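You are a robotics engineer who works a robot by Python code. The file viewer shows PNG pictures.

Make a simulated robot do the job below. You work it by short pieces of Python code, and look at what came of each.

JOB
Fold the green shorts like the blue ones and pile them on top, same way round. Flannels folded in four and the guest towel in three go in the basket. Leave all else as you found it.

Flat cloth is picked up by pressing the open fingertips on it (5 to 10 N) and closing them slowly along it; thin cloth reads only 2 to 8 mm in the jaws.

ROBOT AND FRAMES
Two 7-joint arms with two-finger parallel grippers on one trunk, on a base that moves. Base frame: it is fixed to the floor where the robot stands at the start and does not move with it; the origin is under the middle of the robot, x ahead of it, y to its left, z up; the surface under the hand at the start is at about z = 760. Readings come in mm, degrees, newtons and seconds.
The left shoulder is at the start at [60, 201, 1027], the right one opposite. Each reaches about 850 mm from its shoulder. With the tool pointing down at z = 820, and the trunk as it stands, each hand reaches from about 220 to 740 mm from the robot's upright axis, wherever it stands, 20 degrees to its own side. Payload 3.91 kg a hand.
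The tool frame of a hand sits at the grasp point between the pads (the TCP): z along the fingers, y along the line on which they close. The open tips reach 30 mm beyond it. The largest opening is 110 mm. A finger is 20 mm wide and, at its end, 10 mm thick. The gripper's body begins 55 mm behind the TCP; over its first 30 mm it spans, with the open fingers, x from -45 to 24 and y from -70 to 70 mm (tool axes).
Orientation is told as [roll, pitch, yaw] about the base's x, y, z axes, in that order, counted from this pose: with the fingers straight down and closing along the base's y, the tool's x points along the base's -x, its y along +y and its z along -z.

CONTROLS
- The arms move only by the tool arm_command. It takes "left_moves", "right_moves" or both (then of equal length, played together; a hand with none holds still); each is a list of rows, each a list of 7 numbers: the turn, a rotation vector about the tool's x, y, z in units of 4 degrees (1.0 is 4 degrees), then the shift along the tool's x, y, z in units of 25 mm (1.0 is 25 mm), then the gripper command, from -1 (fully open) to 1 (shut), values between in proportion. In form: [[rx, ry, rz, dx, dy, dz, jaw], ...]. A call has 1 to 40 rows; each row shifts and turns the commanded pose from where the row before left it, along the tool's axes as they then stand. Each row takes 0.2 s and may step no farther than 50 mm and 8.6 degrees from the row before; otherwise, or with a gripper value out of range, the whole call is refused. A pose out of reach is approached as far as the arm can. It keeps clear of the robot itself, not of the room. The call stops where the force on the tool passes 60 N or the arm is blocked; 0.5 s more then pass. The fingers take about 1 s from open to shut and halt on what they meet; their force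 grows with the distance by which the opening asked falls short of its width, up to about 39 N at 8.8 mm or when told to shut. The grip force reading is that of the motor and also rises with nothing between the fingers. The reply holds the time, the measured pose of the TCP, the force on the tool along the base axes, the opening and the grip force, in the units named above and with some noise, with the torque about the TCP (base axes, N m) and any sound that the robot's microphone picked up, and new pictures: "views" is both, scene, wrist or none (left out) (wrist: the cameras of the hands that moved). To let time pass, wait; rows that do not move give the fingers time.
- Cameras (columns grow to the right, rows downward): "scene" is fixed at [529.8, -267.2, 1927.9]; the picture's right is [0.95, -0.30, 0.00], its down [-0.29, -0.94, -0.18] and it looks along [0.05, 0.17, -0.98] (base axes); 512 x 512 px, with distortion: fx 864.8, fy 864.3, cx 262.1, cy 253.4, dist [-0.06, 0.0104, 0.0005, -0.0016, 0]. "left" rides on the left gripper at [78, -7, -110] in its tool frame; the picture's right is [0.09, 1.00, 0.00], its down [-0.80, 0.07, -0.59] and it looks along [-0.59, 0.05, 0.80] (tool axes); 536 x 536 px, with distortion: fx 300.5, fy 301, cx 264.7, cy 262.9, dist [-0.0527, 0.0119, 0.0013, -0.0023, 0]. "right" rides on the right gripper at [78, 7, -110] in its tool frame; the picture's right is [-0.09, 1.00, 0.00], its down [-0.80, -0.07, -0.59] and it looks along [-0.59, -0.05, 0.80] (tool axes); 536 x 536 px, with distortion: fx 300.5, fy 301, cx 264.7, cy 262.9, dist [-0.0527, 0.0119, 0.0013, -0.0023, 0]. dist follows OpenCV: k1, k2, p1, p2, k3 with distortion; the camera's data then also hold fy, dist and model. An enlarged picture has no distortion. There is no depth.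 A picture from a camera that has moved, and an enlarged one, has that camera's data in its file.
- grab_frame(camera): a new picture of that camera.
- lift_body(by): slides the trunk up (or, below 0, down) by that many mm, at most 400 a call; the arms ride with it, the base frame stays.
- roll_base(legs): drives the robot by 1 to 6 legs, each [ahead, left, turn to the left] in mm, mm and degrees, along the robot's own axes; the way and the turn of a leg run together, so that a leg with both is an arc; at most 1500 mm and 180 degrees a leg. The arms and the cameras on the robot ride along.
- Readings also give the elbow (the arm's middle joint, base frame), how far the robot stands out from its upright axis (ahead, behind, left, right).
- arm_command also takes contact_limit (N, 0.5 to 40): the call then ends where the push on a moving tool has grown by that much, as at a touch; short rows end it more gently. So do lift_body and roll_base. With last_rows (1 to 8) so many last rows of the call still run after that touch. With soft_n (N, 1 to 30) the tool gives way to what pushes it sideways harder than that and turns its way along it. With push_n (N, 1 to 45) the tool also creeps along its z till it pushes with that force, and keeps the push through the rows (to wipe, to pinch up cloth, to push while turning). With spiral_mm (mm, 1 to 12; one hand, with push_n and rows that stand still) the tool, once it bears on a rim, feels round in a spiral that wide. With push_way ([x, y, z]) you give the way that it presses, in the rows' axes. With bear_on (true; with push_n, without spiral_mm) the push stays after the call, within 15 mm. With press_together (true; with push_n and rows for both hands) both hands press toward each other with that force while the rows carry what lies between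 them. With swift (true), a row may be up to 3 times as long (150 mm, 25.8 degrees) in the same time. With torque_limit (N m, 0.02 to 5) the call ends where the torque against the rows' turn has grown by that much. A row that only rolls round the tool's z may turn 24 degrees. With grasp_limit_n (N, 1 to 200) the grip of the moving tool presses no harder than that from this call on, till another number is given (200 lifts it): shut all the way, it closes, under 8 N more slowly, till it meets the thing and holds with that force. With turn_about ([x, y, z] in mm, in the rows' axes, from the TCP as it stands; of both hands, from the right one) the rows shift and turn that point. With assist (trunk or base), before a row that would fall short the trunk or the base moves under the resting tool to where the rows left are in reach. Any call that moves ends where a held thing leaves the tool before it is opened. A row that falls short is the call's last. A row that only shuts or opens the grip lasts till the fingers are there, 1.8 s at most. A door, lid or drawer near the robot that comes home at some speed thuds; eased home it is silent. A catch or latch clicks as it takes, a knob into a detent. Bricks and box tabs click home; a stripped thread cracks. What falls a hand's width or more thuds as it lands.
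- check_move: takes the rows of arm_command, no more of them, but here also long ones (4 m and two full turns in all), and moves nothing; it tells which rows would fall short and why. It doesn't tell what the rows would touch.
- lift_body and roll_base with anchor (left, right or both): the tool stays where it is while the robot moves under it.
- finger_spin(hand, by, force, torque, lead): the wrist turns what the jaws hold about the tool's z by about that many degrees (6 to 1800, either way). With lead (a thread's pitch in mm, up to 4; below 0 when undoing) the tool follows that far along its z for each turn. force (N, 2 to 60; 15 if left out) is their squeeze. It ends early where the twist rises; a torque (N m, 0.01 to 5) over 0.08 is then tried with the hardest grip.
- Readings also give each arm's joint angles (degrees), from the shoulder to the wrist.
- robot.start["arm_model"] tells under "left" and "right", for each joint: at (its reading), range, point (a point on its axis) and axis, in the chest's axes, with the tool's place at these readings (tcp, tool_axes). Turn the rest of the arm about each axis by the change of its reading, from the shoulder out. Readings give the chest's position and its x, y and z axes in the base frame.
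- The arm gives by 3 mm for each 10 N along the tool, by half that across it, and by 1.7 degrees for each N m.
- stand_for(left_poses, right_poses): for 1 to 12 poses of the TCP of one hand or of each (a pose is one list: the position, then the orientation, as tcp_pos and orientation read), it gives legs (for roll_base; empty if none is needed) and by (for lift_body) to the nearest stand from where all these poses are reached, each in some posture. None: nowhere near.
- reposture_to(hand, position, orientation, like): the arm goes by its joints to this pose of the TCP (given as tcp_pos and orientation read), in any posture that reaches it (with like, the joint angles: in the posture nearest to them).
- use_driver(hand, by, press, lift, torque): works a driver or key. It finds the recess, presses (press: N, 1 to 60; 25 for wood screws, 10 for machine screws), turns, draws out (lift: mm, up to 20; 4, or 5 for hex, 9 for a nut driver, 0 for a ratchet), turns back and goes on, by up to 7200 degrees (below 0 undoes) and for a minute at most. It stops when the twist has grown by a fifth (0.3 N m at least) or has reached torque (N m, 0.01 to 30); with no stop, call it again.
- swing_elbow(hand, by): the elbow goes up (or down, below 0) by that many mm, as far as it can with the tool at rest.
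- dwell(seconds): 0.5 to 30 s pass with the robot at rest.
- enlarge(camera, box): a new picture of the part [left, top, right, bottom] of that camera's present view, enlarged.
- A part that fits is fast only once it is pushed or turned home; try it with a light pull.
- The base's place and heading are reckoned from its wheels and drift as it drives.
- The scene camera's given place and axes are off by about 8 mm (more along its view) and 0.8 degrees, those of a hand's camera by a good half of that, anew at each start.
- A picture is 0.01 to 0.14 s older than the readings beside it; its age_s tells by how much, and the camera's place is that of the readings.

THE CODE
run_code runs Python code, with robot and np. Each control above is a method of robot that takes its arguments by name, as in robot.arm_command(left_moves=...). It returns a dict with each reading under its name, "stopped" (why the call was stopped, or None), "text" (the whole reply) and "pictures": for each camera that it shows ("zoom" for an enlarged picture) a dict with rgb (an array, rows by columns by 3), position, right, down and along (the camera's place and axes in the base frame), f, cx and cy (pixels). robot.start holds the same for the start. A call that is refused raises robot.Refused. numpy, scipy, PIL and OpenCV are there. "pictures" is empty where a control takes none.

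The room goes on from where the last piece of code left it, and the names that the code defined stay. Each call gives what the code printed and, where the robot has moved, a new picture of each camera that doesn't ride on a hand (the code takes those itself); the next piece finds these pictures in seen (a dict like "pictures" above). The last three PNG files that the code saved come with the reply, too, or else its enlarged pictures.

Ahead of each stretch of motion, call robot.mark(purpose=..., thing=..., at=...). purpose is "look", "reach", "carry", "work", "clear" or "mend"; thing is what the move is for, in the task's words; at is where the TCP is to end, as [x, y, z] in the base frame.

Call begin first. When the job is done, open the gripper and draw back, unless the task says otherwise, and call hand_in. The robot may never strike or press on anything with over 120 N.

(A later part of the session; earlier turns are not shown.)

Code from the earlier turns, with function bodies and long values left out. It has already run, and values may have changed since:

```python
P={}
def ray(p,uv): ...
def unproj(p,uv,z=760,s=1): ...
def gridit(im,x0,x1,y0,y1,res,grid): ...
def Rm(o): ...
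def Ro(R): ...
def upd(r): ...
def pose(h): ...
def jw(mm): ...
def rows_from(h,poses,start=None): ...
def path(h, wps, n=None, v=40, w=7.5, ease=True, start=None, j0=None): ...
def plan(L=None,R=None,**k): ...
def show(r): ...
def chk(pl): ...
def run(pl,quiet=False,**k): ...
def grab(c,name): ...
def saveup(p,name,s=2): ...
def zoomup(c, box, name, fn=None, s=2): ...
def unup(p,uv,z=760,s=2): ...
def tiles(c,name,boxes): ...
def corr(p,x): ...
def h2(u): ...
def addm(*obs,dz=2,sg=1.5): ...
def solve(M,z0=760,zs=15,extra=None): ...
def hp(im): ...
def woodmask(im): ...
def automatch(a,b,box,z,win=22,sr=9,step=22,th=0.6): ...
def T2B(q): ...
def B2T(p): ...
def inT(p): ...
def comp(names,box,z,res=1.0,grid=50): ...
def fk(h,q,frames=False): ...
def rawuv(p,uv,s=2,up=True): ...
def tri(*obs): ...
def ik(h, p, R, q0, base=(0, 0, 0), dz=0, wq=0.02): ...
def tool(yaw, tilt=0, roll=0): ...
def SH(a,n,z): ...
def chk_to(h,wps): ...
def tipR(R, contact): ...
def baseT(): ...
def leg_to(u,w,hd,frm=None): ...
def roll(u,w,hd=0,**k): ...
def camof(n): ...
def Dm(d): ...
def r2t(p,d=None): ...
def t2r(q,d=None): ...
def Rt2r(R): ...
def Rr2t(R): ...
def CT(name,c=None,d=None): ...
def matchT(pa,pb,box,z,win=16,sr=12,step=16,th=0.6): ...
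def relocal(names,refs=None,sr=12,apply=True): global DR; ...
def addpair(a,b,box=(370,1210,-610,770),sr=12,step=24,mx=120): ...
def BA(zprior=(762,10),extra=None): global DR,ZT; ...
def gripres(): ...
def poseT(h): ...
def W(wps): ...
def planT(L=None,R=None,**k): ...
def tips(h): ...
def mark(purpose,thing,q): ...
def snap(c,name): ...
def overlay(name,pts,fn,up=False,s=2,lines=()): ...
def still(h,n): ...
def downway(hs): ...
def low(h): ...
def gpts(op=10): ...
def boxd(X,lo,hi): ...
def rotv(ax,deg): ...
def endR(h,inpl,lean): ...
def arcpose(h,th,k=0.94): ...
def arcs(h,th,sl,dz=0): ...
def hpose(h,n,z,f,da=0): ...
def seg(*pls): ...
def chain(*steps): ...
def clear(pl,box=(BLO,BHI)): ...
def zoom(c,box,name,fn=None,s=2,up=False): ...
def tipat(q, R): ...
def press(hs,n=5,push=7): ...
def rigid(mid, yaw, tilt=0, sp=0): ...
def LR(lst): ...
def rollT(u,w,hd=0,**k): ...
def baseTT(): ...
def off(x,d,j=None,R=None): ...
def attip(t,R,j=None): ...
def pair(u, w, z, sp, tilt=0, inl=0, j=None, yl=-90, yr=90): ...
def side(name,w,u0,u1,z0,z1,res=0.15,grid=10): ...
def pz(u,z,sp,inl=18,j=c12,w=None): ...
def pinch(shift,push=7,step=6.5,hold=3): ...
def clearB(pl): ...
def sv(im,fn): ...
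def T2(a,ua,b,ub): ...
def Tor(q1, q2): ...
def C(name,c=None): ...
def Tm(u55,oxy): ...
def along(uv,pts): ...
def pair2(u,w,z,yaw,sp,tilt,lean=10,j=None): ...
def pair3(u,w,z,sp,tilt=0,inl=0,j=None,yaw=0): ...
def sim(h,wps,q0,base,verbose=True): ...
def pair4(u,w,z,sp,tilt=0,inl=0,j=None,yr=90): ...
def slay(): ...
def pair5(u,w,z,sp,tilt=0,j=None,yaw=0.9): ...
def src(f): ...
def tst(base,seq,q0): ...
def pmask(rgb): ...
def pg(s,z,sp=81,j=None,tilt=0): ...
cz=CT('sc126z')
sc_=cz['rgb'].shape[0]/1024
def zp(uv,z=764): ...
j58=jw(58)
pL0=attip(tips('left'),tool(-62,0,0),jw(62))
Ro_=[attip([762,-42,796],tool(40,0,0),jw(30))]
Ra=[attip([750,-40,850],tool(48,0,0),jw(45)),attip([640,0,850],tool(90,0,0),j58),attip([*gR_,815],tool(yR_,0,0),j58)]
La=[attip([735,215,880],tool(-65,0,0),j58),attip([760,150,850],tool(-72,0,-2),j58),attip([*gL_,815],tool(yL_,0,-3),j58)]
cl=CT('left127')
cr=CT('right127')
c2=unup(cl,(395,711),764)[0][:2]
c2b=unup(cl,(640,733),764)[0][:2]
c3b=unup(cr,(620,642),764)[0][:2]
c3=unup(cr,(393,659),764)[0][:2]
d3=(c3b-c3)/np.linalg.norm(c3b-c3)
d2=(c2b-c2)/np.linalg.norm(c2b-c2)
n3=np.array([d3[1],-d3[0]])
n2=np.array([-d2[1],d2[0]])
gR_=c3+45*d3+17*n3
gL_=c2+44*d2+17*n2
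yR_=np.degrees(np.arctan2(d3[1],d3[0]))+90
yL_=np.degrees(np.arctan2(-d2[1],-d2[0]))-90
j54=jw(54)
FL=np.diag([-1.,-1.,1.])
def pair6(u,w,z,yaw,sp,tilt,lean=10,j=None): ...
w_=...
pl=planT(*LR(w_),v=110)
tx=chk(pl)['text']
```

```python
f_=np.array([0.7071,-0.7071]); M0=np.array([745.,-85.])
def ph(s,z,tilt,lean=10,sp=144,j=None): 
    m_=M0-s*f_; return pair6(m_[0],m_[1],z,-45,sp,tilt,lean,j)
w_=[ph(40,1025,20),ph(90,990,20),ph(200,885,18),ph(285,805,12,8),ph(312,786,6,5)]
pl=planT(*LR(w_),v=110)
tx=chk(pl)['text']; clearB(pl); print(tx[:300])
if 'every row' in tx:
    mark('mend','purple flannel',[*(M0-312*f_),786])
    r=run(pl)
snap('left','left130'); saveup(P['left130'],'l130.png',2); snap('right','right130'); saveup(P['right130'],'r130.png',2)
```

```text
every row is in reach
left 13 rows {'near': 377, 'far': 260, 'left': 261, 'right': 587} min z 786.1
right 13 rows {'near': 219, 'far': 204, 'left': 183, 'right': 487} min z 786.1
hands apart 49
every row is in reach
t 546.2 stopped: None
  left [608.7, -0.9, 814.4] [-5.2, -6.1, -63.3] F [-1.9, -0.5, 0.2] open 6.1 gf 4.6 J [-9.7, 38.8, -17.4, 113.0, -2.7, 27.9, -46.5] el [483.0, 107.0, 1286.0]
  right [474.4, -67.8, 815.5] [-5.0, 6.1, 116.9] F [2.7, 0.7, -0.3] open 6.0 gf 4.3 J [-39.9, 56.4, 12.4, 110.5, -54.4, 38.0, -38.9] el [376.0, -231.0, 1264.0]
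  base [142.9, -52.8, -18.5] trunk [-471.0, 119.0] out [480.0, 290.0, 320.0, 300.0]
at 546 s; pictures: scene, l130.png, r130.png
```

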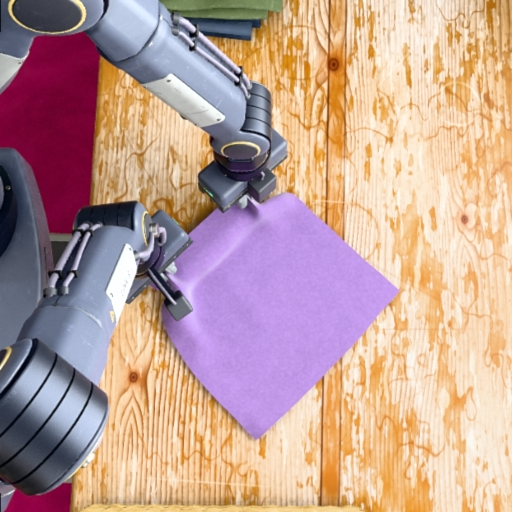

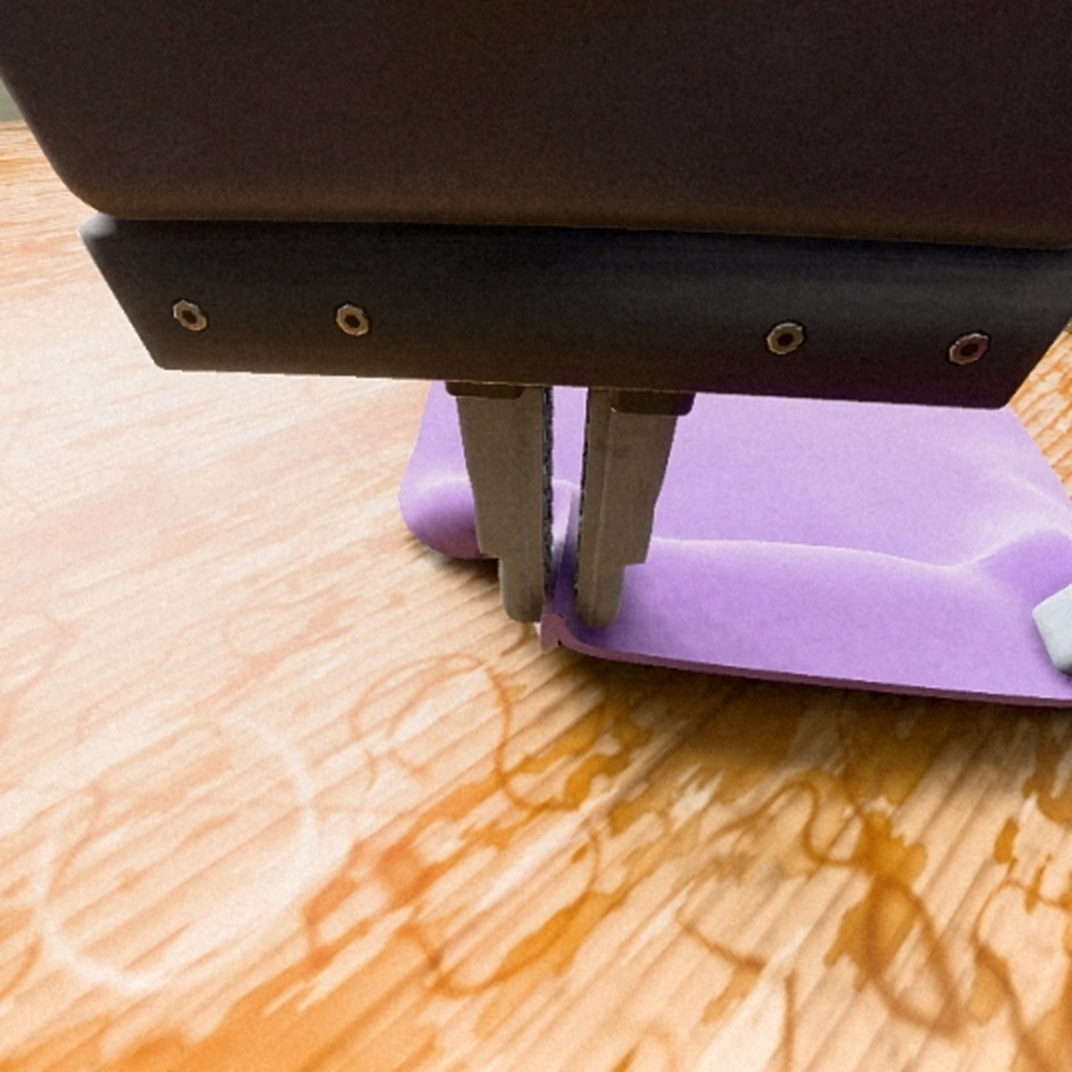

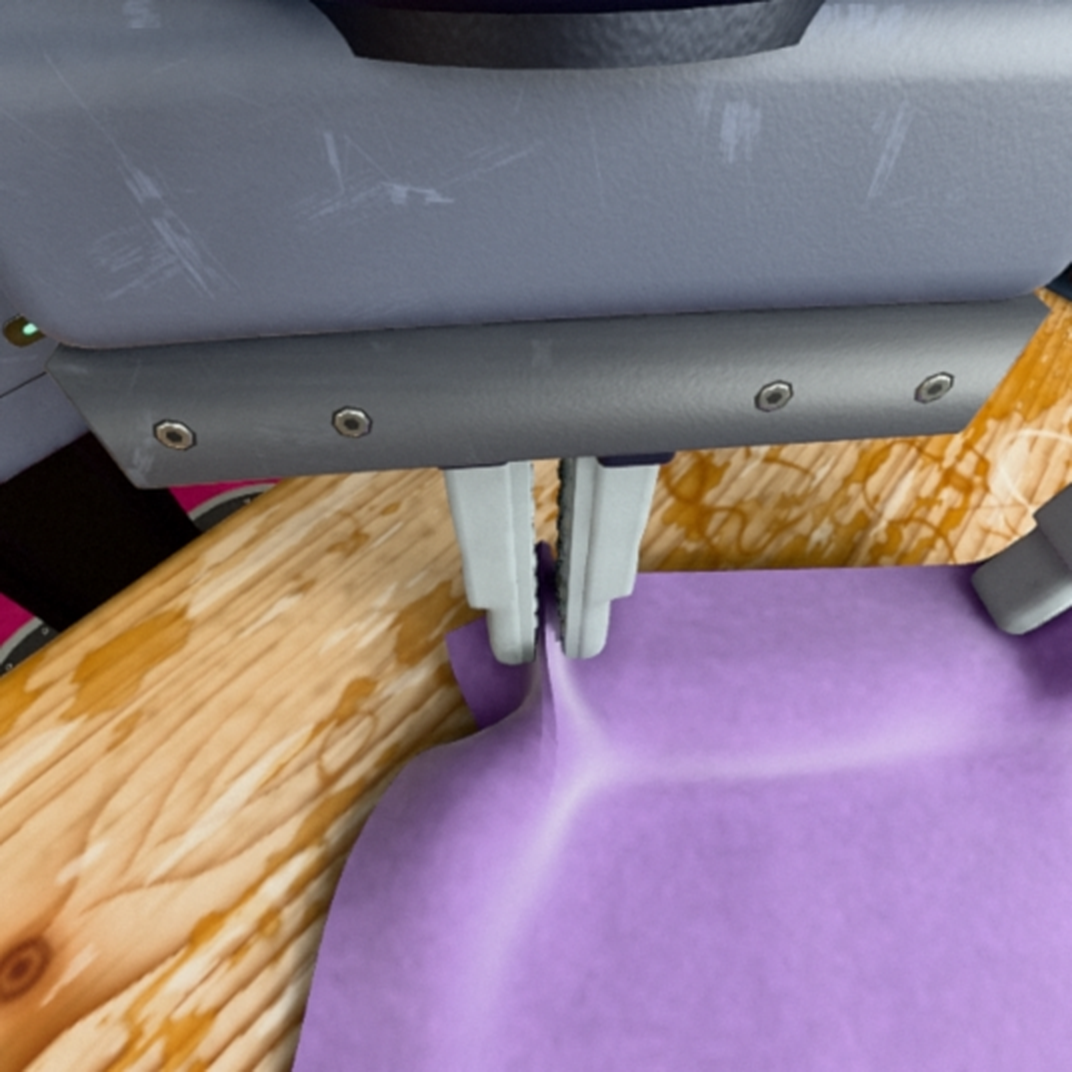

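```python
g=np.array([0.7071,0.7071]); M1=M0-314*f_
def two(sL,sR,z,lL,lR,j=None,df=0):
    a_=M1+sL*g-df*f_; b_=M1-sR*g-df*f_
    return {'left':attip([*a_,z],tool(-45,0,-lL),j),'right':attip([*b_,z],tool(135,0,-lR),j)}
print(two(72,72,786,5,5)['right'][1], ph(312,786,0,5)['right'][1])
w1=[two(48,71,783,10,7),two(48,71,772,10,7)]
w2=[two(66,71,766.5,3,2)]
w3=[two(103,101,766,0,0,jw(64))]
w4=[two(106,104,800,0,0,jw(66))]
pl=chain((*LR(w1),dict(v=45)),(*LR(w2),dict(v=40)),(*LR(w3),dict(n=10)),(*LR(w4),dict(v=90)))
tx=chk(pl)['text']; clearB(pl); print(tx[:300])
```

```text
[[ 0.7 -0.7  0.1]
 [-0.7 -0.7  0.1]
 [ 0.  -0.1 -1. ]] [[ 0.7 -0.7  0.1]
 [-0.7 -0.7  0.1]
 [ 0.  -0.1 -1. ]]
every row is in reach
left 14 rows {'near': 359, 'far': 363, 'left': 321, 'right': 699} min z 767.6
right 14 rows {'near': 217, 'far': 285, 'left': 186, 'right': 557} min z 767.8
hands apart 35
every row is in reach
at 546 s; pictures: scene
```

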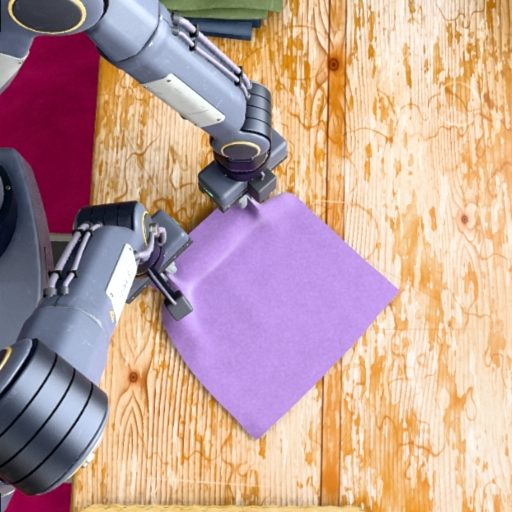

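```python
w3=[two(99,98,766,0,0,jw(58))]
w4=[two(101,100,800,0,0,jw(58))]
Cf=M1+121*f_
hv=pair3(Cf[0],Cf[1],865,226,0,0,jw(58),45)
Lm=attip([575,190,850],tool(-45,0,0),jw(58)); Rm_=attip([540,-10,855],tool(135,0,0),jw(58))
pl=chain((*LR(w1),dict(v=45)),(*LR(w2),dict(v=40)),(*LR(w3),dict(n=10)),([w4[0]['left'],Lm,hv['left']],[w4[0]['right'],Rm_,hv['right']],dict(v=120)))
tx=chk(pl)['text']; clearB(pl); print(tx[:300])
if 'every row' in tx:
    mark('work','purple flannel',[*Cf,865])
    r=run(pl)
snap('left','left131'); saveup(P['left131'],'l131.png',2); snap('right','right131'); saveup(P['right131'],'r131.png',2); snap('scene','sc131')
```

```text
every row is in reach
left 23 rows {'near': 310, 'far': 355, 'left': 286, 'right': 655} min z 767.6
right 23 rows {'near': 199, 'far': 160, 'left': 145, 'right': 484} min z 767.8
hands apart 35
every row is in reach
t 551.8 stopped: None
  left [546.8, -45.8, 894.3] [0.5, 0.1, -63.7] F [0.1, 0.4, -0.4] open 58.7 gf 0.1 J [-39.1, 30.0, -28.6, 119.2, -9.9, 38.9, -23.8] el [391.0, 78.0, 1339.0]
  right [647.1, -247.3, 894.9] [0.2, 0.1, 116.4] F [0.8, -0.2, 0.2] open 58.0 gf 0.0 J [-9.1, 55.3, 22.0, 75.8, -40.4, 66.4, -90.0] el [389.0, -373.0, 1223.0]
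  base [142.9, -52.8, -18.5] trunk [-471.0, 119.0] out [610.0, 290.0, 300.0, 300.0]
at 552 s; pictures: scene, l131.png, r131.png
```

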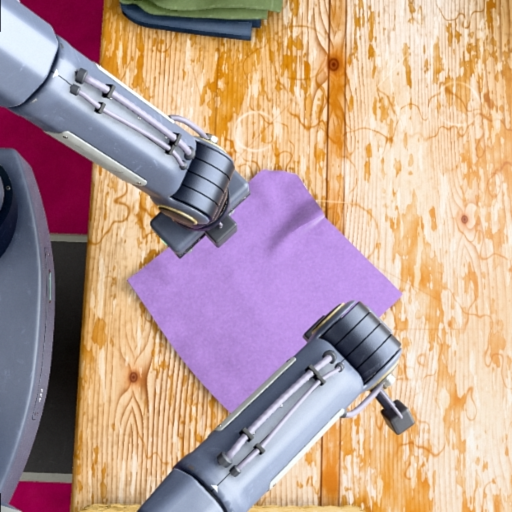

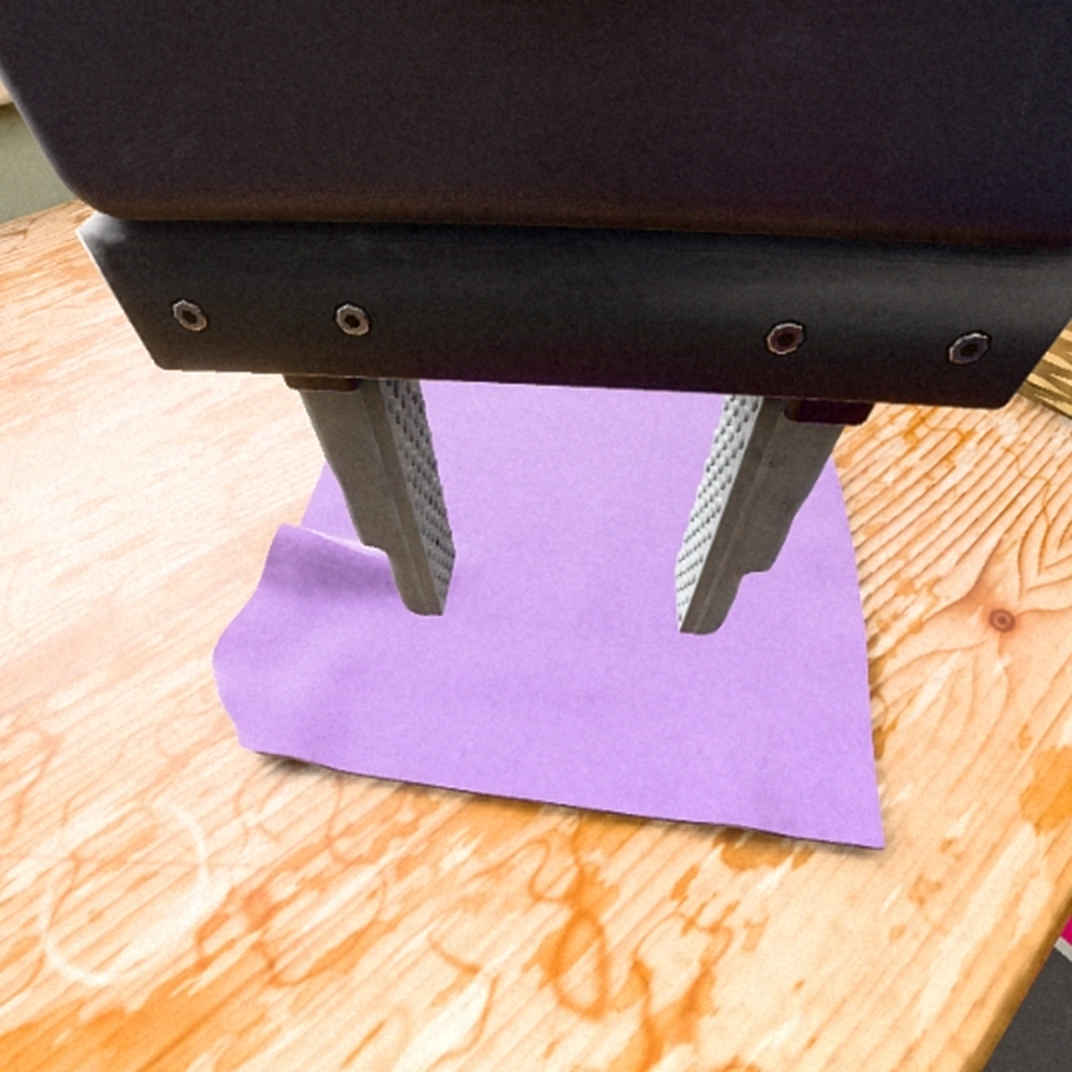

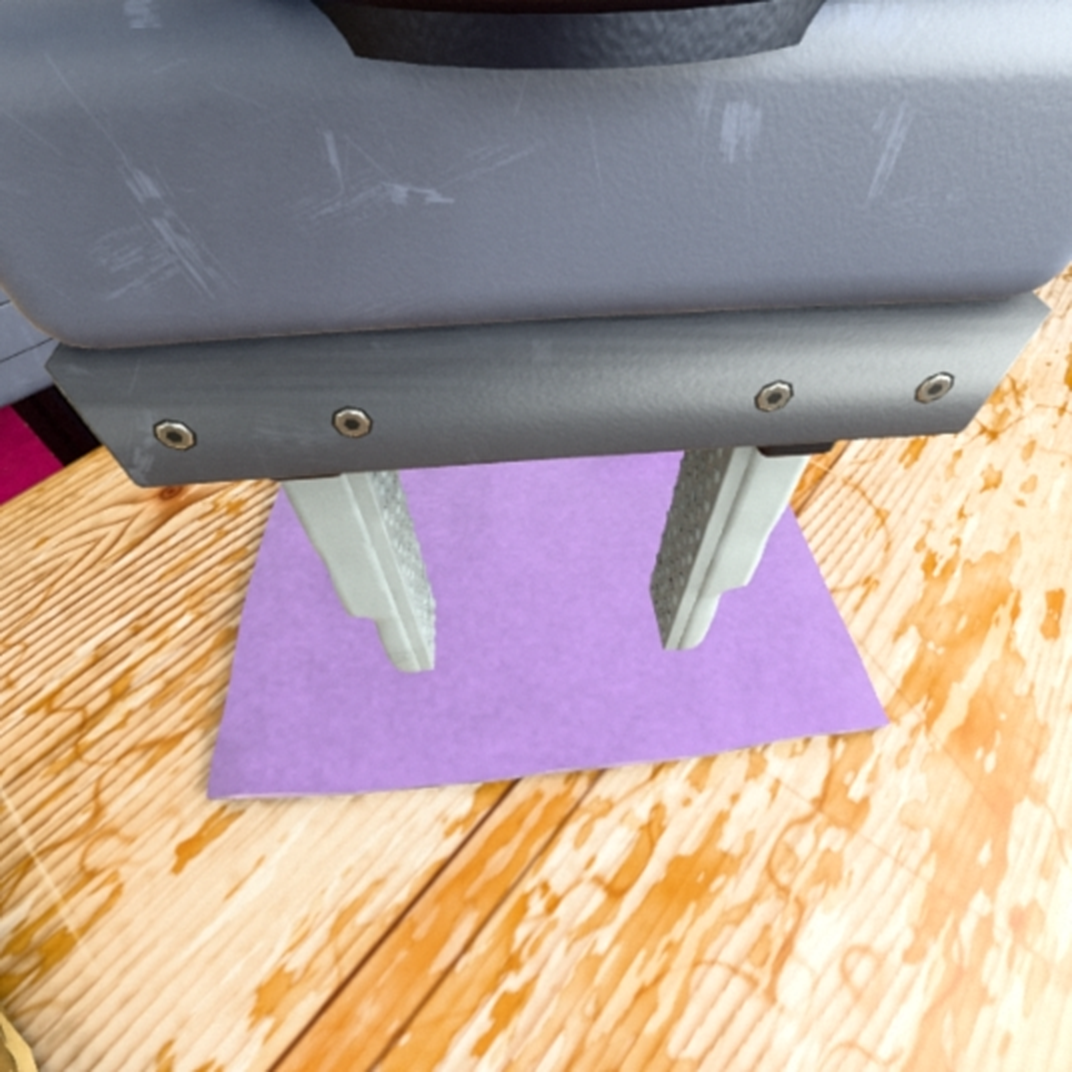

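```python
cl=CT('left131');cr=CT('right131')
c3=unup(cl,(884,848),764)[0][:2]; c4=unup(cr,(209,797),764)[0][:2]; c1=unup(cr,(890,722),764)[0][:2]
eL=[unup(cl,uv,764)[0][:2] for uv in [(242,745),(350,770),(560,806),(740,828)]]
print(c3,c4,c1,eL,np.linalg.norm(c3-c4),np.linalg.norm(c1-c4))
cs_=CT('sc131'); print([np.round(unproj(cs_,np.array([uv],float),764)[0],1) for uv in [(128.5,280),(401.5,297)]])
eR=unup(cr,(550,773),764)[0][:2]; print('R edge mid',eR)
zoomup('left',[180,490,480,790],'left131a',fn='a.png')
```

```text
[418.9  71.8] [ 600.7 -129.2] [792.3  68.6] [array([604.3, 231.5]), array([567.7, 202.7]), array([505.6, 149.4]), array([457.3, 105.1])] 271.0287886673839 275.3417688507757
[array([422.3,  74.5, 764. ]), array([790.9,  61.6, 764. ])]
R edge mid [696.2 -36.1]
at 552 s; pictures: a.png
```

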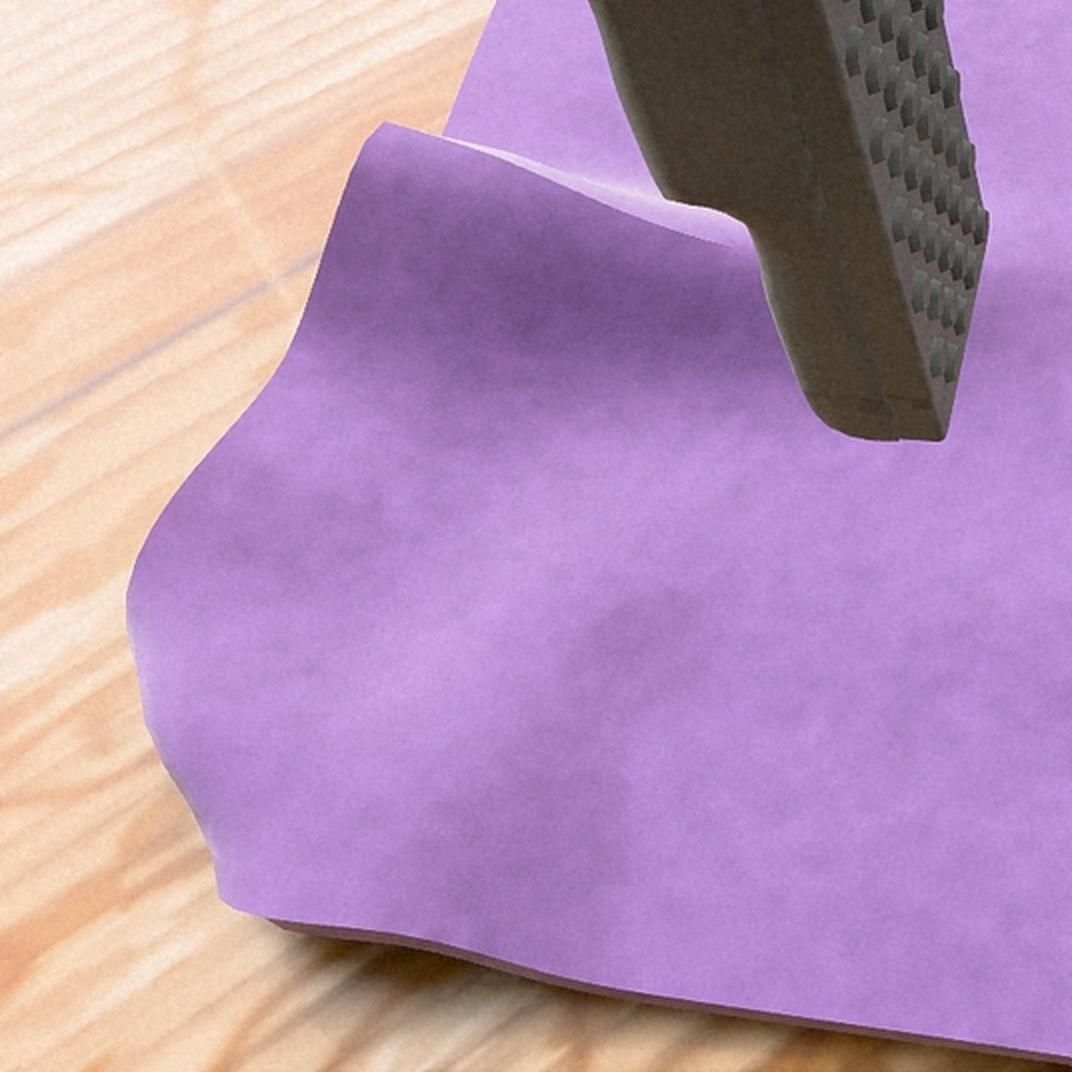

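```python
TH=42.1; g=np.array([np.cos(np.radians(TH)),np.sin(np.radians(TH))])
Cm=(np.array([536,147.2])+np.array([684.2,-16.7]))/2+3.5*g
def pm(s,z,tilt=0,j=None,sp=221,C_=None):
    c_=(Cm if C_ is None else C_)+s*g; return pair3(c_[0],c_[1],z,sp,tilt,0,j,TH)
pl=planT(*LR([pm(0,800,0,j58),pm(0,768,0,j58)]),v=90)
tx=chk(pl)['text']; clearB(pl)
mark('work','purple flannel',[*Cm,764])
r=run(pl,quiet=True)
press(['left','right'],n=3,push=7.5)
r=pinch({'left':[0,0,0],'right':[0,0,0]},push=8,step=5)
snap('left','left132'); snap('right','right132')
if min(r['left_opening'],r['right_opening'])>3:
    pl=planT(*LR([pm(0,830),pm(15,900),pm(45,945)]),v=100)
    tx=chk(pl)['text']
    r=run(pl)
    snap('left','left133'); snap('right','right133')
    zoomup('left',[380,540,760,920],'left133a',fn='a.png'); zoomup('right',[350,540,730,920],'right133a',fn='b.png')
saveup(P['left132'],'l132.png',2)
```

```text
every row is in reach
left 3 rows {'near': 315, 'far': 353, 'left': 289, 'right': 663} min z 770.0
right 3 rows {'near': 289, 'far': 112, 'left': 112, 'right': 474} min z 770.0
hands apart 104
t 554.5 stopped: None
  left [561.2, -29.3, 793.6] [-0.2, -0.1, -66.2] F [-0.2, 0.5, 7.0] open 57.5 gf 0.0 J [-25.2, 45.1, -23.7, 119.0, -8.6, 21.3, -31.8] el [467.0, 37.0, 1286.0]
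  right [650.5, -231.7, 794.4] [-0.3, -0.1, 113.5] F [-0.4, -0.4, 8.4] open 58.0 gf 0.1 J [-9.4, 65.9, 17.4, 75.9, -44.1, 55.0, -83.7] el [426.0, -360.0, 1174.0]
  base [142.9, -52.8, -18.5] trunk [-471.0, 119.0] out [610.0, 290.0, 300.0, 290.0]
{'left': (array([538.2, 149.5, 763.6]), np.float64(763.6)), 'right': (array([687.1, -14. , 764.4]), np.float64(764.4))}
t 564.7 stopped: None
  left [561.3, -29.9, 793.4] [-0.2, -0.1, -66.3] F [-0.3, 0.6, 7.5] open 4.1 gf 39.1 J [-25.2, 45.2, -23.6, 119.0, -8.7, 21.3, -31.7] el [468.0, 36.0, 1286.0]
  right [651.5, -231.2, 795.2] [-0.4, -0.1, 113.5] F [1.7, 0.3, 9.0] open 6.6 gf 15.2 J [-9.4, 65.9, 17.4, 75.8, -44.0, 55.0, -83.8] el [426.0, -359.0, 1174.0]
  base [142.9, -52.8, -18.5] trunk [-471.0, 119.0] out [610.0, 290.0, 300.0, 290.0]
{'left': (array([538.5, 148.9, 763.4]), np.float64(763.4)), 'right': (array([687.9, -13.2, 765.2]), np.float64(765.2))}
every row is in reach
t 566.5 stopped: None
  left [603.0, -10.9, 972.7] [-0.2, 0.0, -66.3] F [0.3, 0.3, 0.2] open 4.1 gf 39.7 J [-32.0, 21.4, -26.8, 106.8, -12.3, 57.0, -33.9] el [381.0, 130.0, 1345.0]
  right [690.8, -214.2, 971.6] [0.1, 0.2, 113.6] F [0.9, -0.1, -0.4] open 4.8 gf 39.4 J [-17.2, 58.4, 22.3, 56.6, -36.7, 81.1, -90.8] el [404.0, -332.0, 1223.0]
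  base [142.9, -52.8, -18.5] trunk [-471.0, 119.0] out [640.0, 290.0, 310.0, 290.0]
at 569 s; pictures: scene, a.png, b.png, l132.png
```

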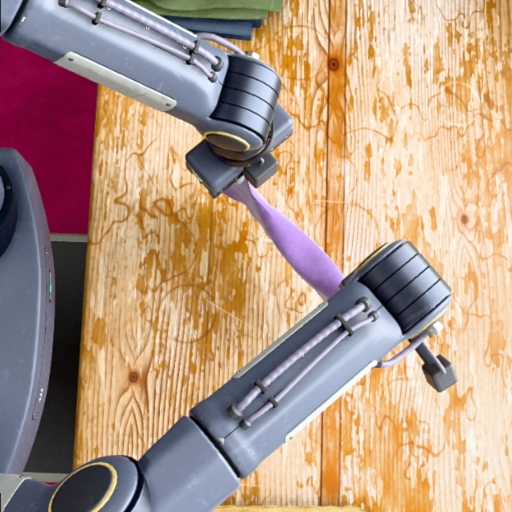

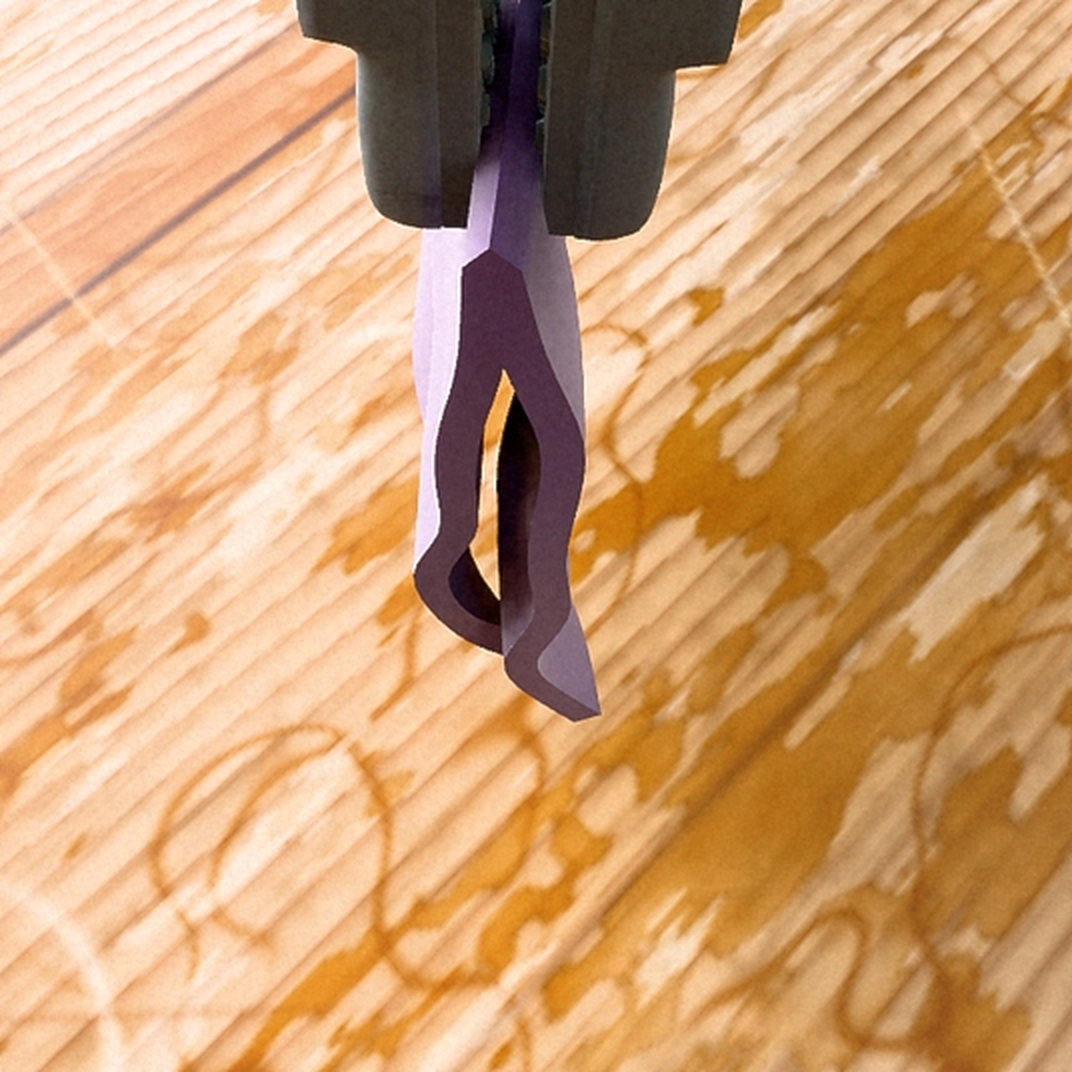

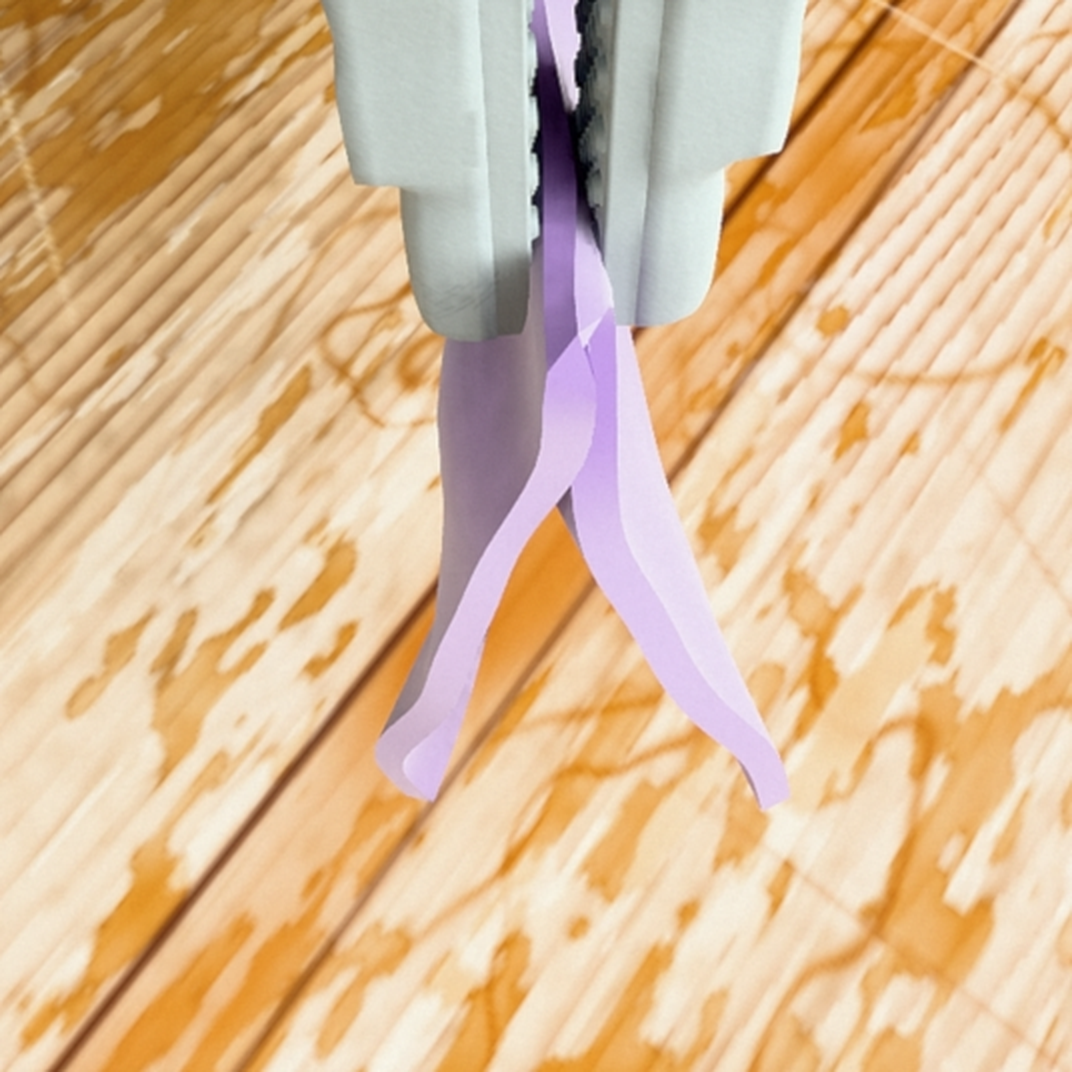

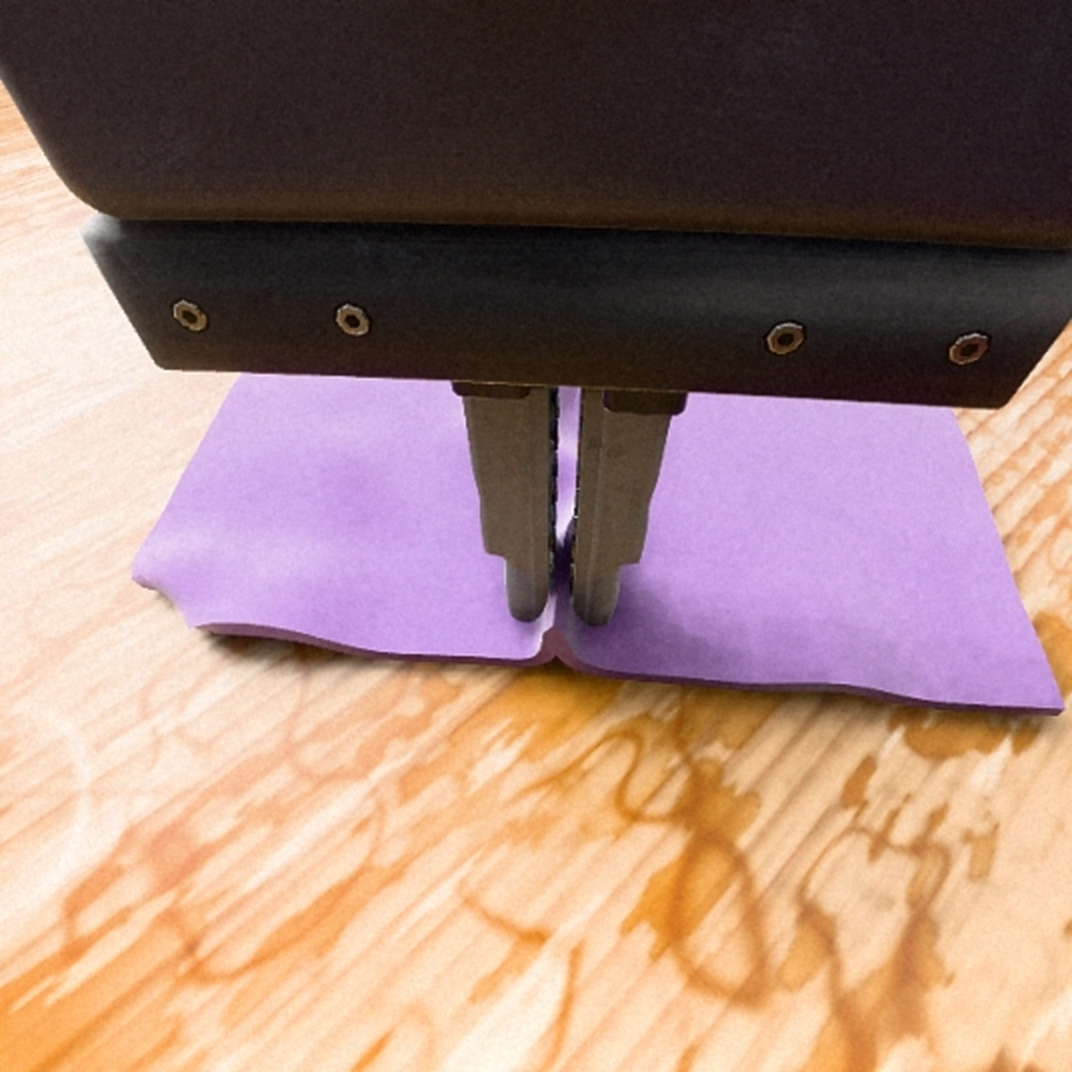

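```python
TH=22; g=np.array([np.cos(np.radians(TH)),np.sin(np.radians(TH))]); Fc=np.array([582.,35.])
def pf(s,z,tilt=0,j=None,sp=221):
    c_=Fc+s*g; return pair3(c_[0],c_[1],z,sp,tilt,0,j,TH)
a=[pair3(520,20,940,221,0,0,None,32),pf(-182,905,0)]
b=[pf(-150,880,-4),pf(-118,862,-12),pf(-70,826,-28),pf(-28,795,-41),pf(0,781,-46)]
pl=chain((*LR(a),dict(v=130)),(*LR(b),dict(v=75)))
tx=chk(pl)['text']; clearB(pl); print(tx[:400])
if 'every row' in tx:
    mark('work','purple flannel',[*Fc,781])
    r=run(pl)
snap('left','left134'); saveup(P['left134'],'l134.png',2); snap('right','right134'); saveup(P['right134'],'r134.png',2); snap('scene','sc134')
```

```text
every row is in reach
left 16 rows {'near': 256, 'far': 348, 'left': 256, 'right': 611} min z 775.2
right 16 rows {'near': 94, 'far': 81, 'left': 77, 'right': 391} min z 775.2
hands apart 103
every row is in reach
t 572.6 stopped: None
  left [580.5, -39.7, 801.1] [-45.7, 0.0, -86.6] F [0.5, 0.0, -0.5] open 4.1 gf 38.7 J [-2.4, 60.5, -10.0, 82.4, 5.7, 79.1, -69.3] el [560.0, 68.0, 1188.0]
  right [594.8, -260.2, 801.1] [45.9, -0.2, 93.5] F [0.7, -0.3, 0.3] open 4.8 gf 39.3 J [-11.8, 84.9, 11.8, 41.4, -27.7, 109.0, -80.8] el [467.0, -316.0, 1079.0]
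  base [142.9, -52.8, -18.5] trunk [-471.0, 119.0] out [690.0, 290.0, 300.0, 290.0]
at 573 s; pictures: scene, l134.png, r134.png
```

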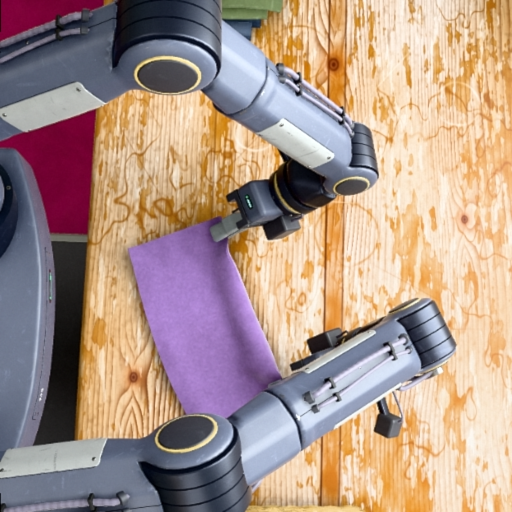

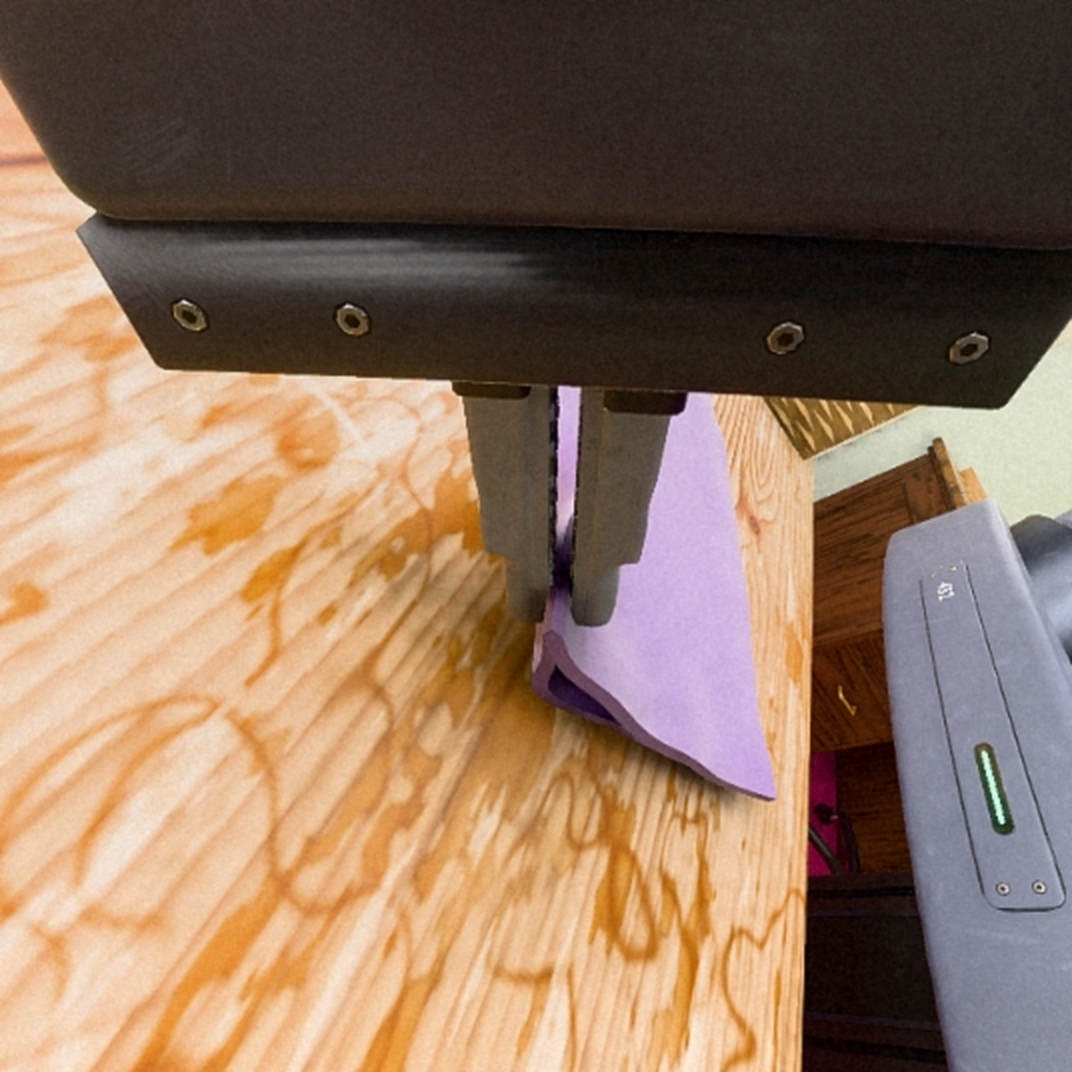

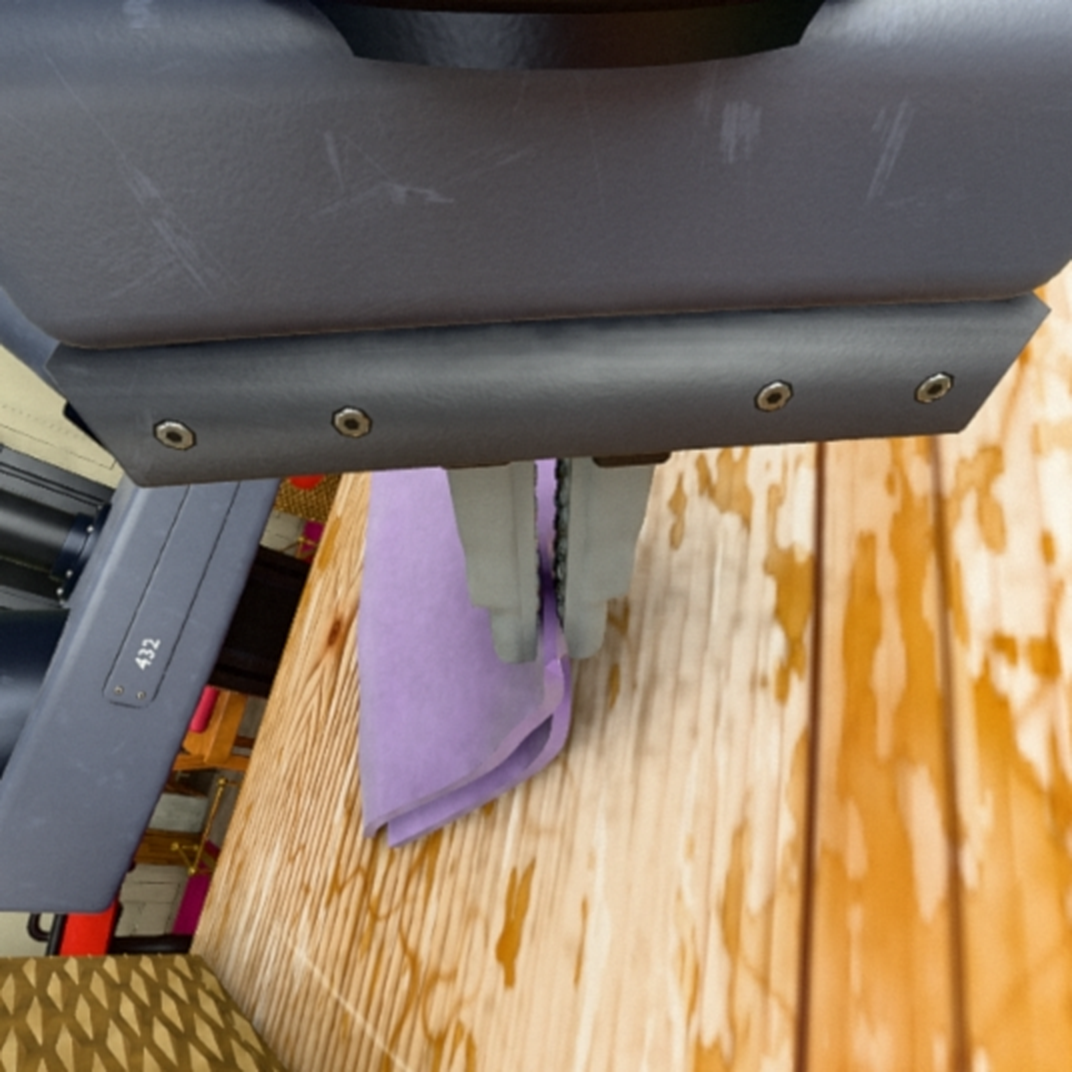

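```python
zoomup('left',[520,600,800,880],'left134a',fn='a.png'); zoomup('right',[330,640,590,900],'right134a',fn='b.png')
cl=CT('left134');cr=CT('right134')
print(unup(cl,(774,797),767),unup(cr,(365,833),768),unup(cr,(390,843),764))
```

```text
[[406.6 106.3 767. ]] [[ 536.4 -133.5  768. ]] [[ 547.3 -134.2  764. ]]
at 573 s; pictures: a.png, b.png
```

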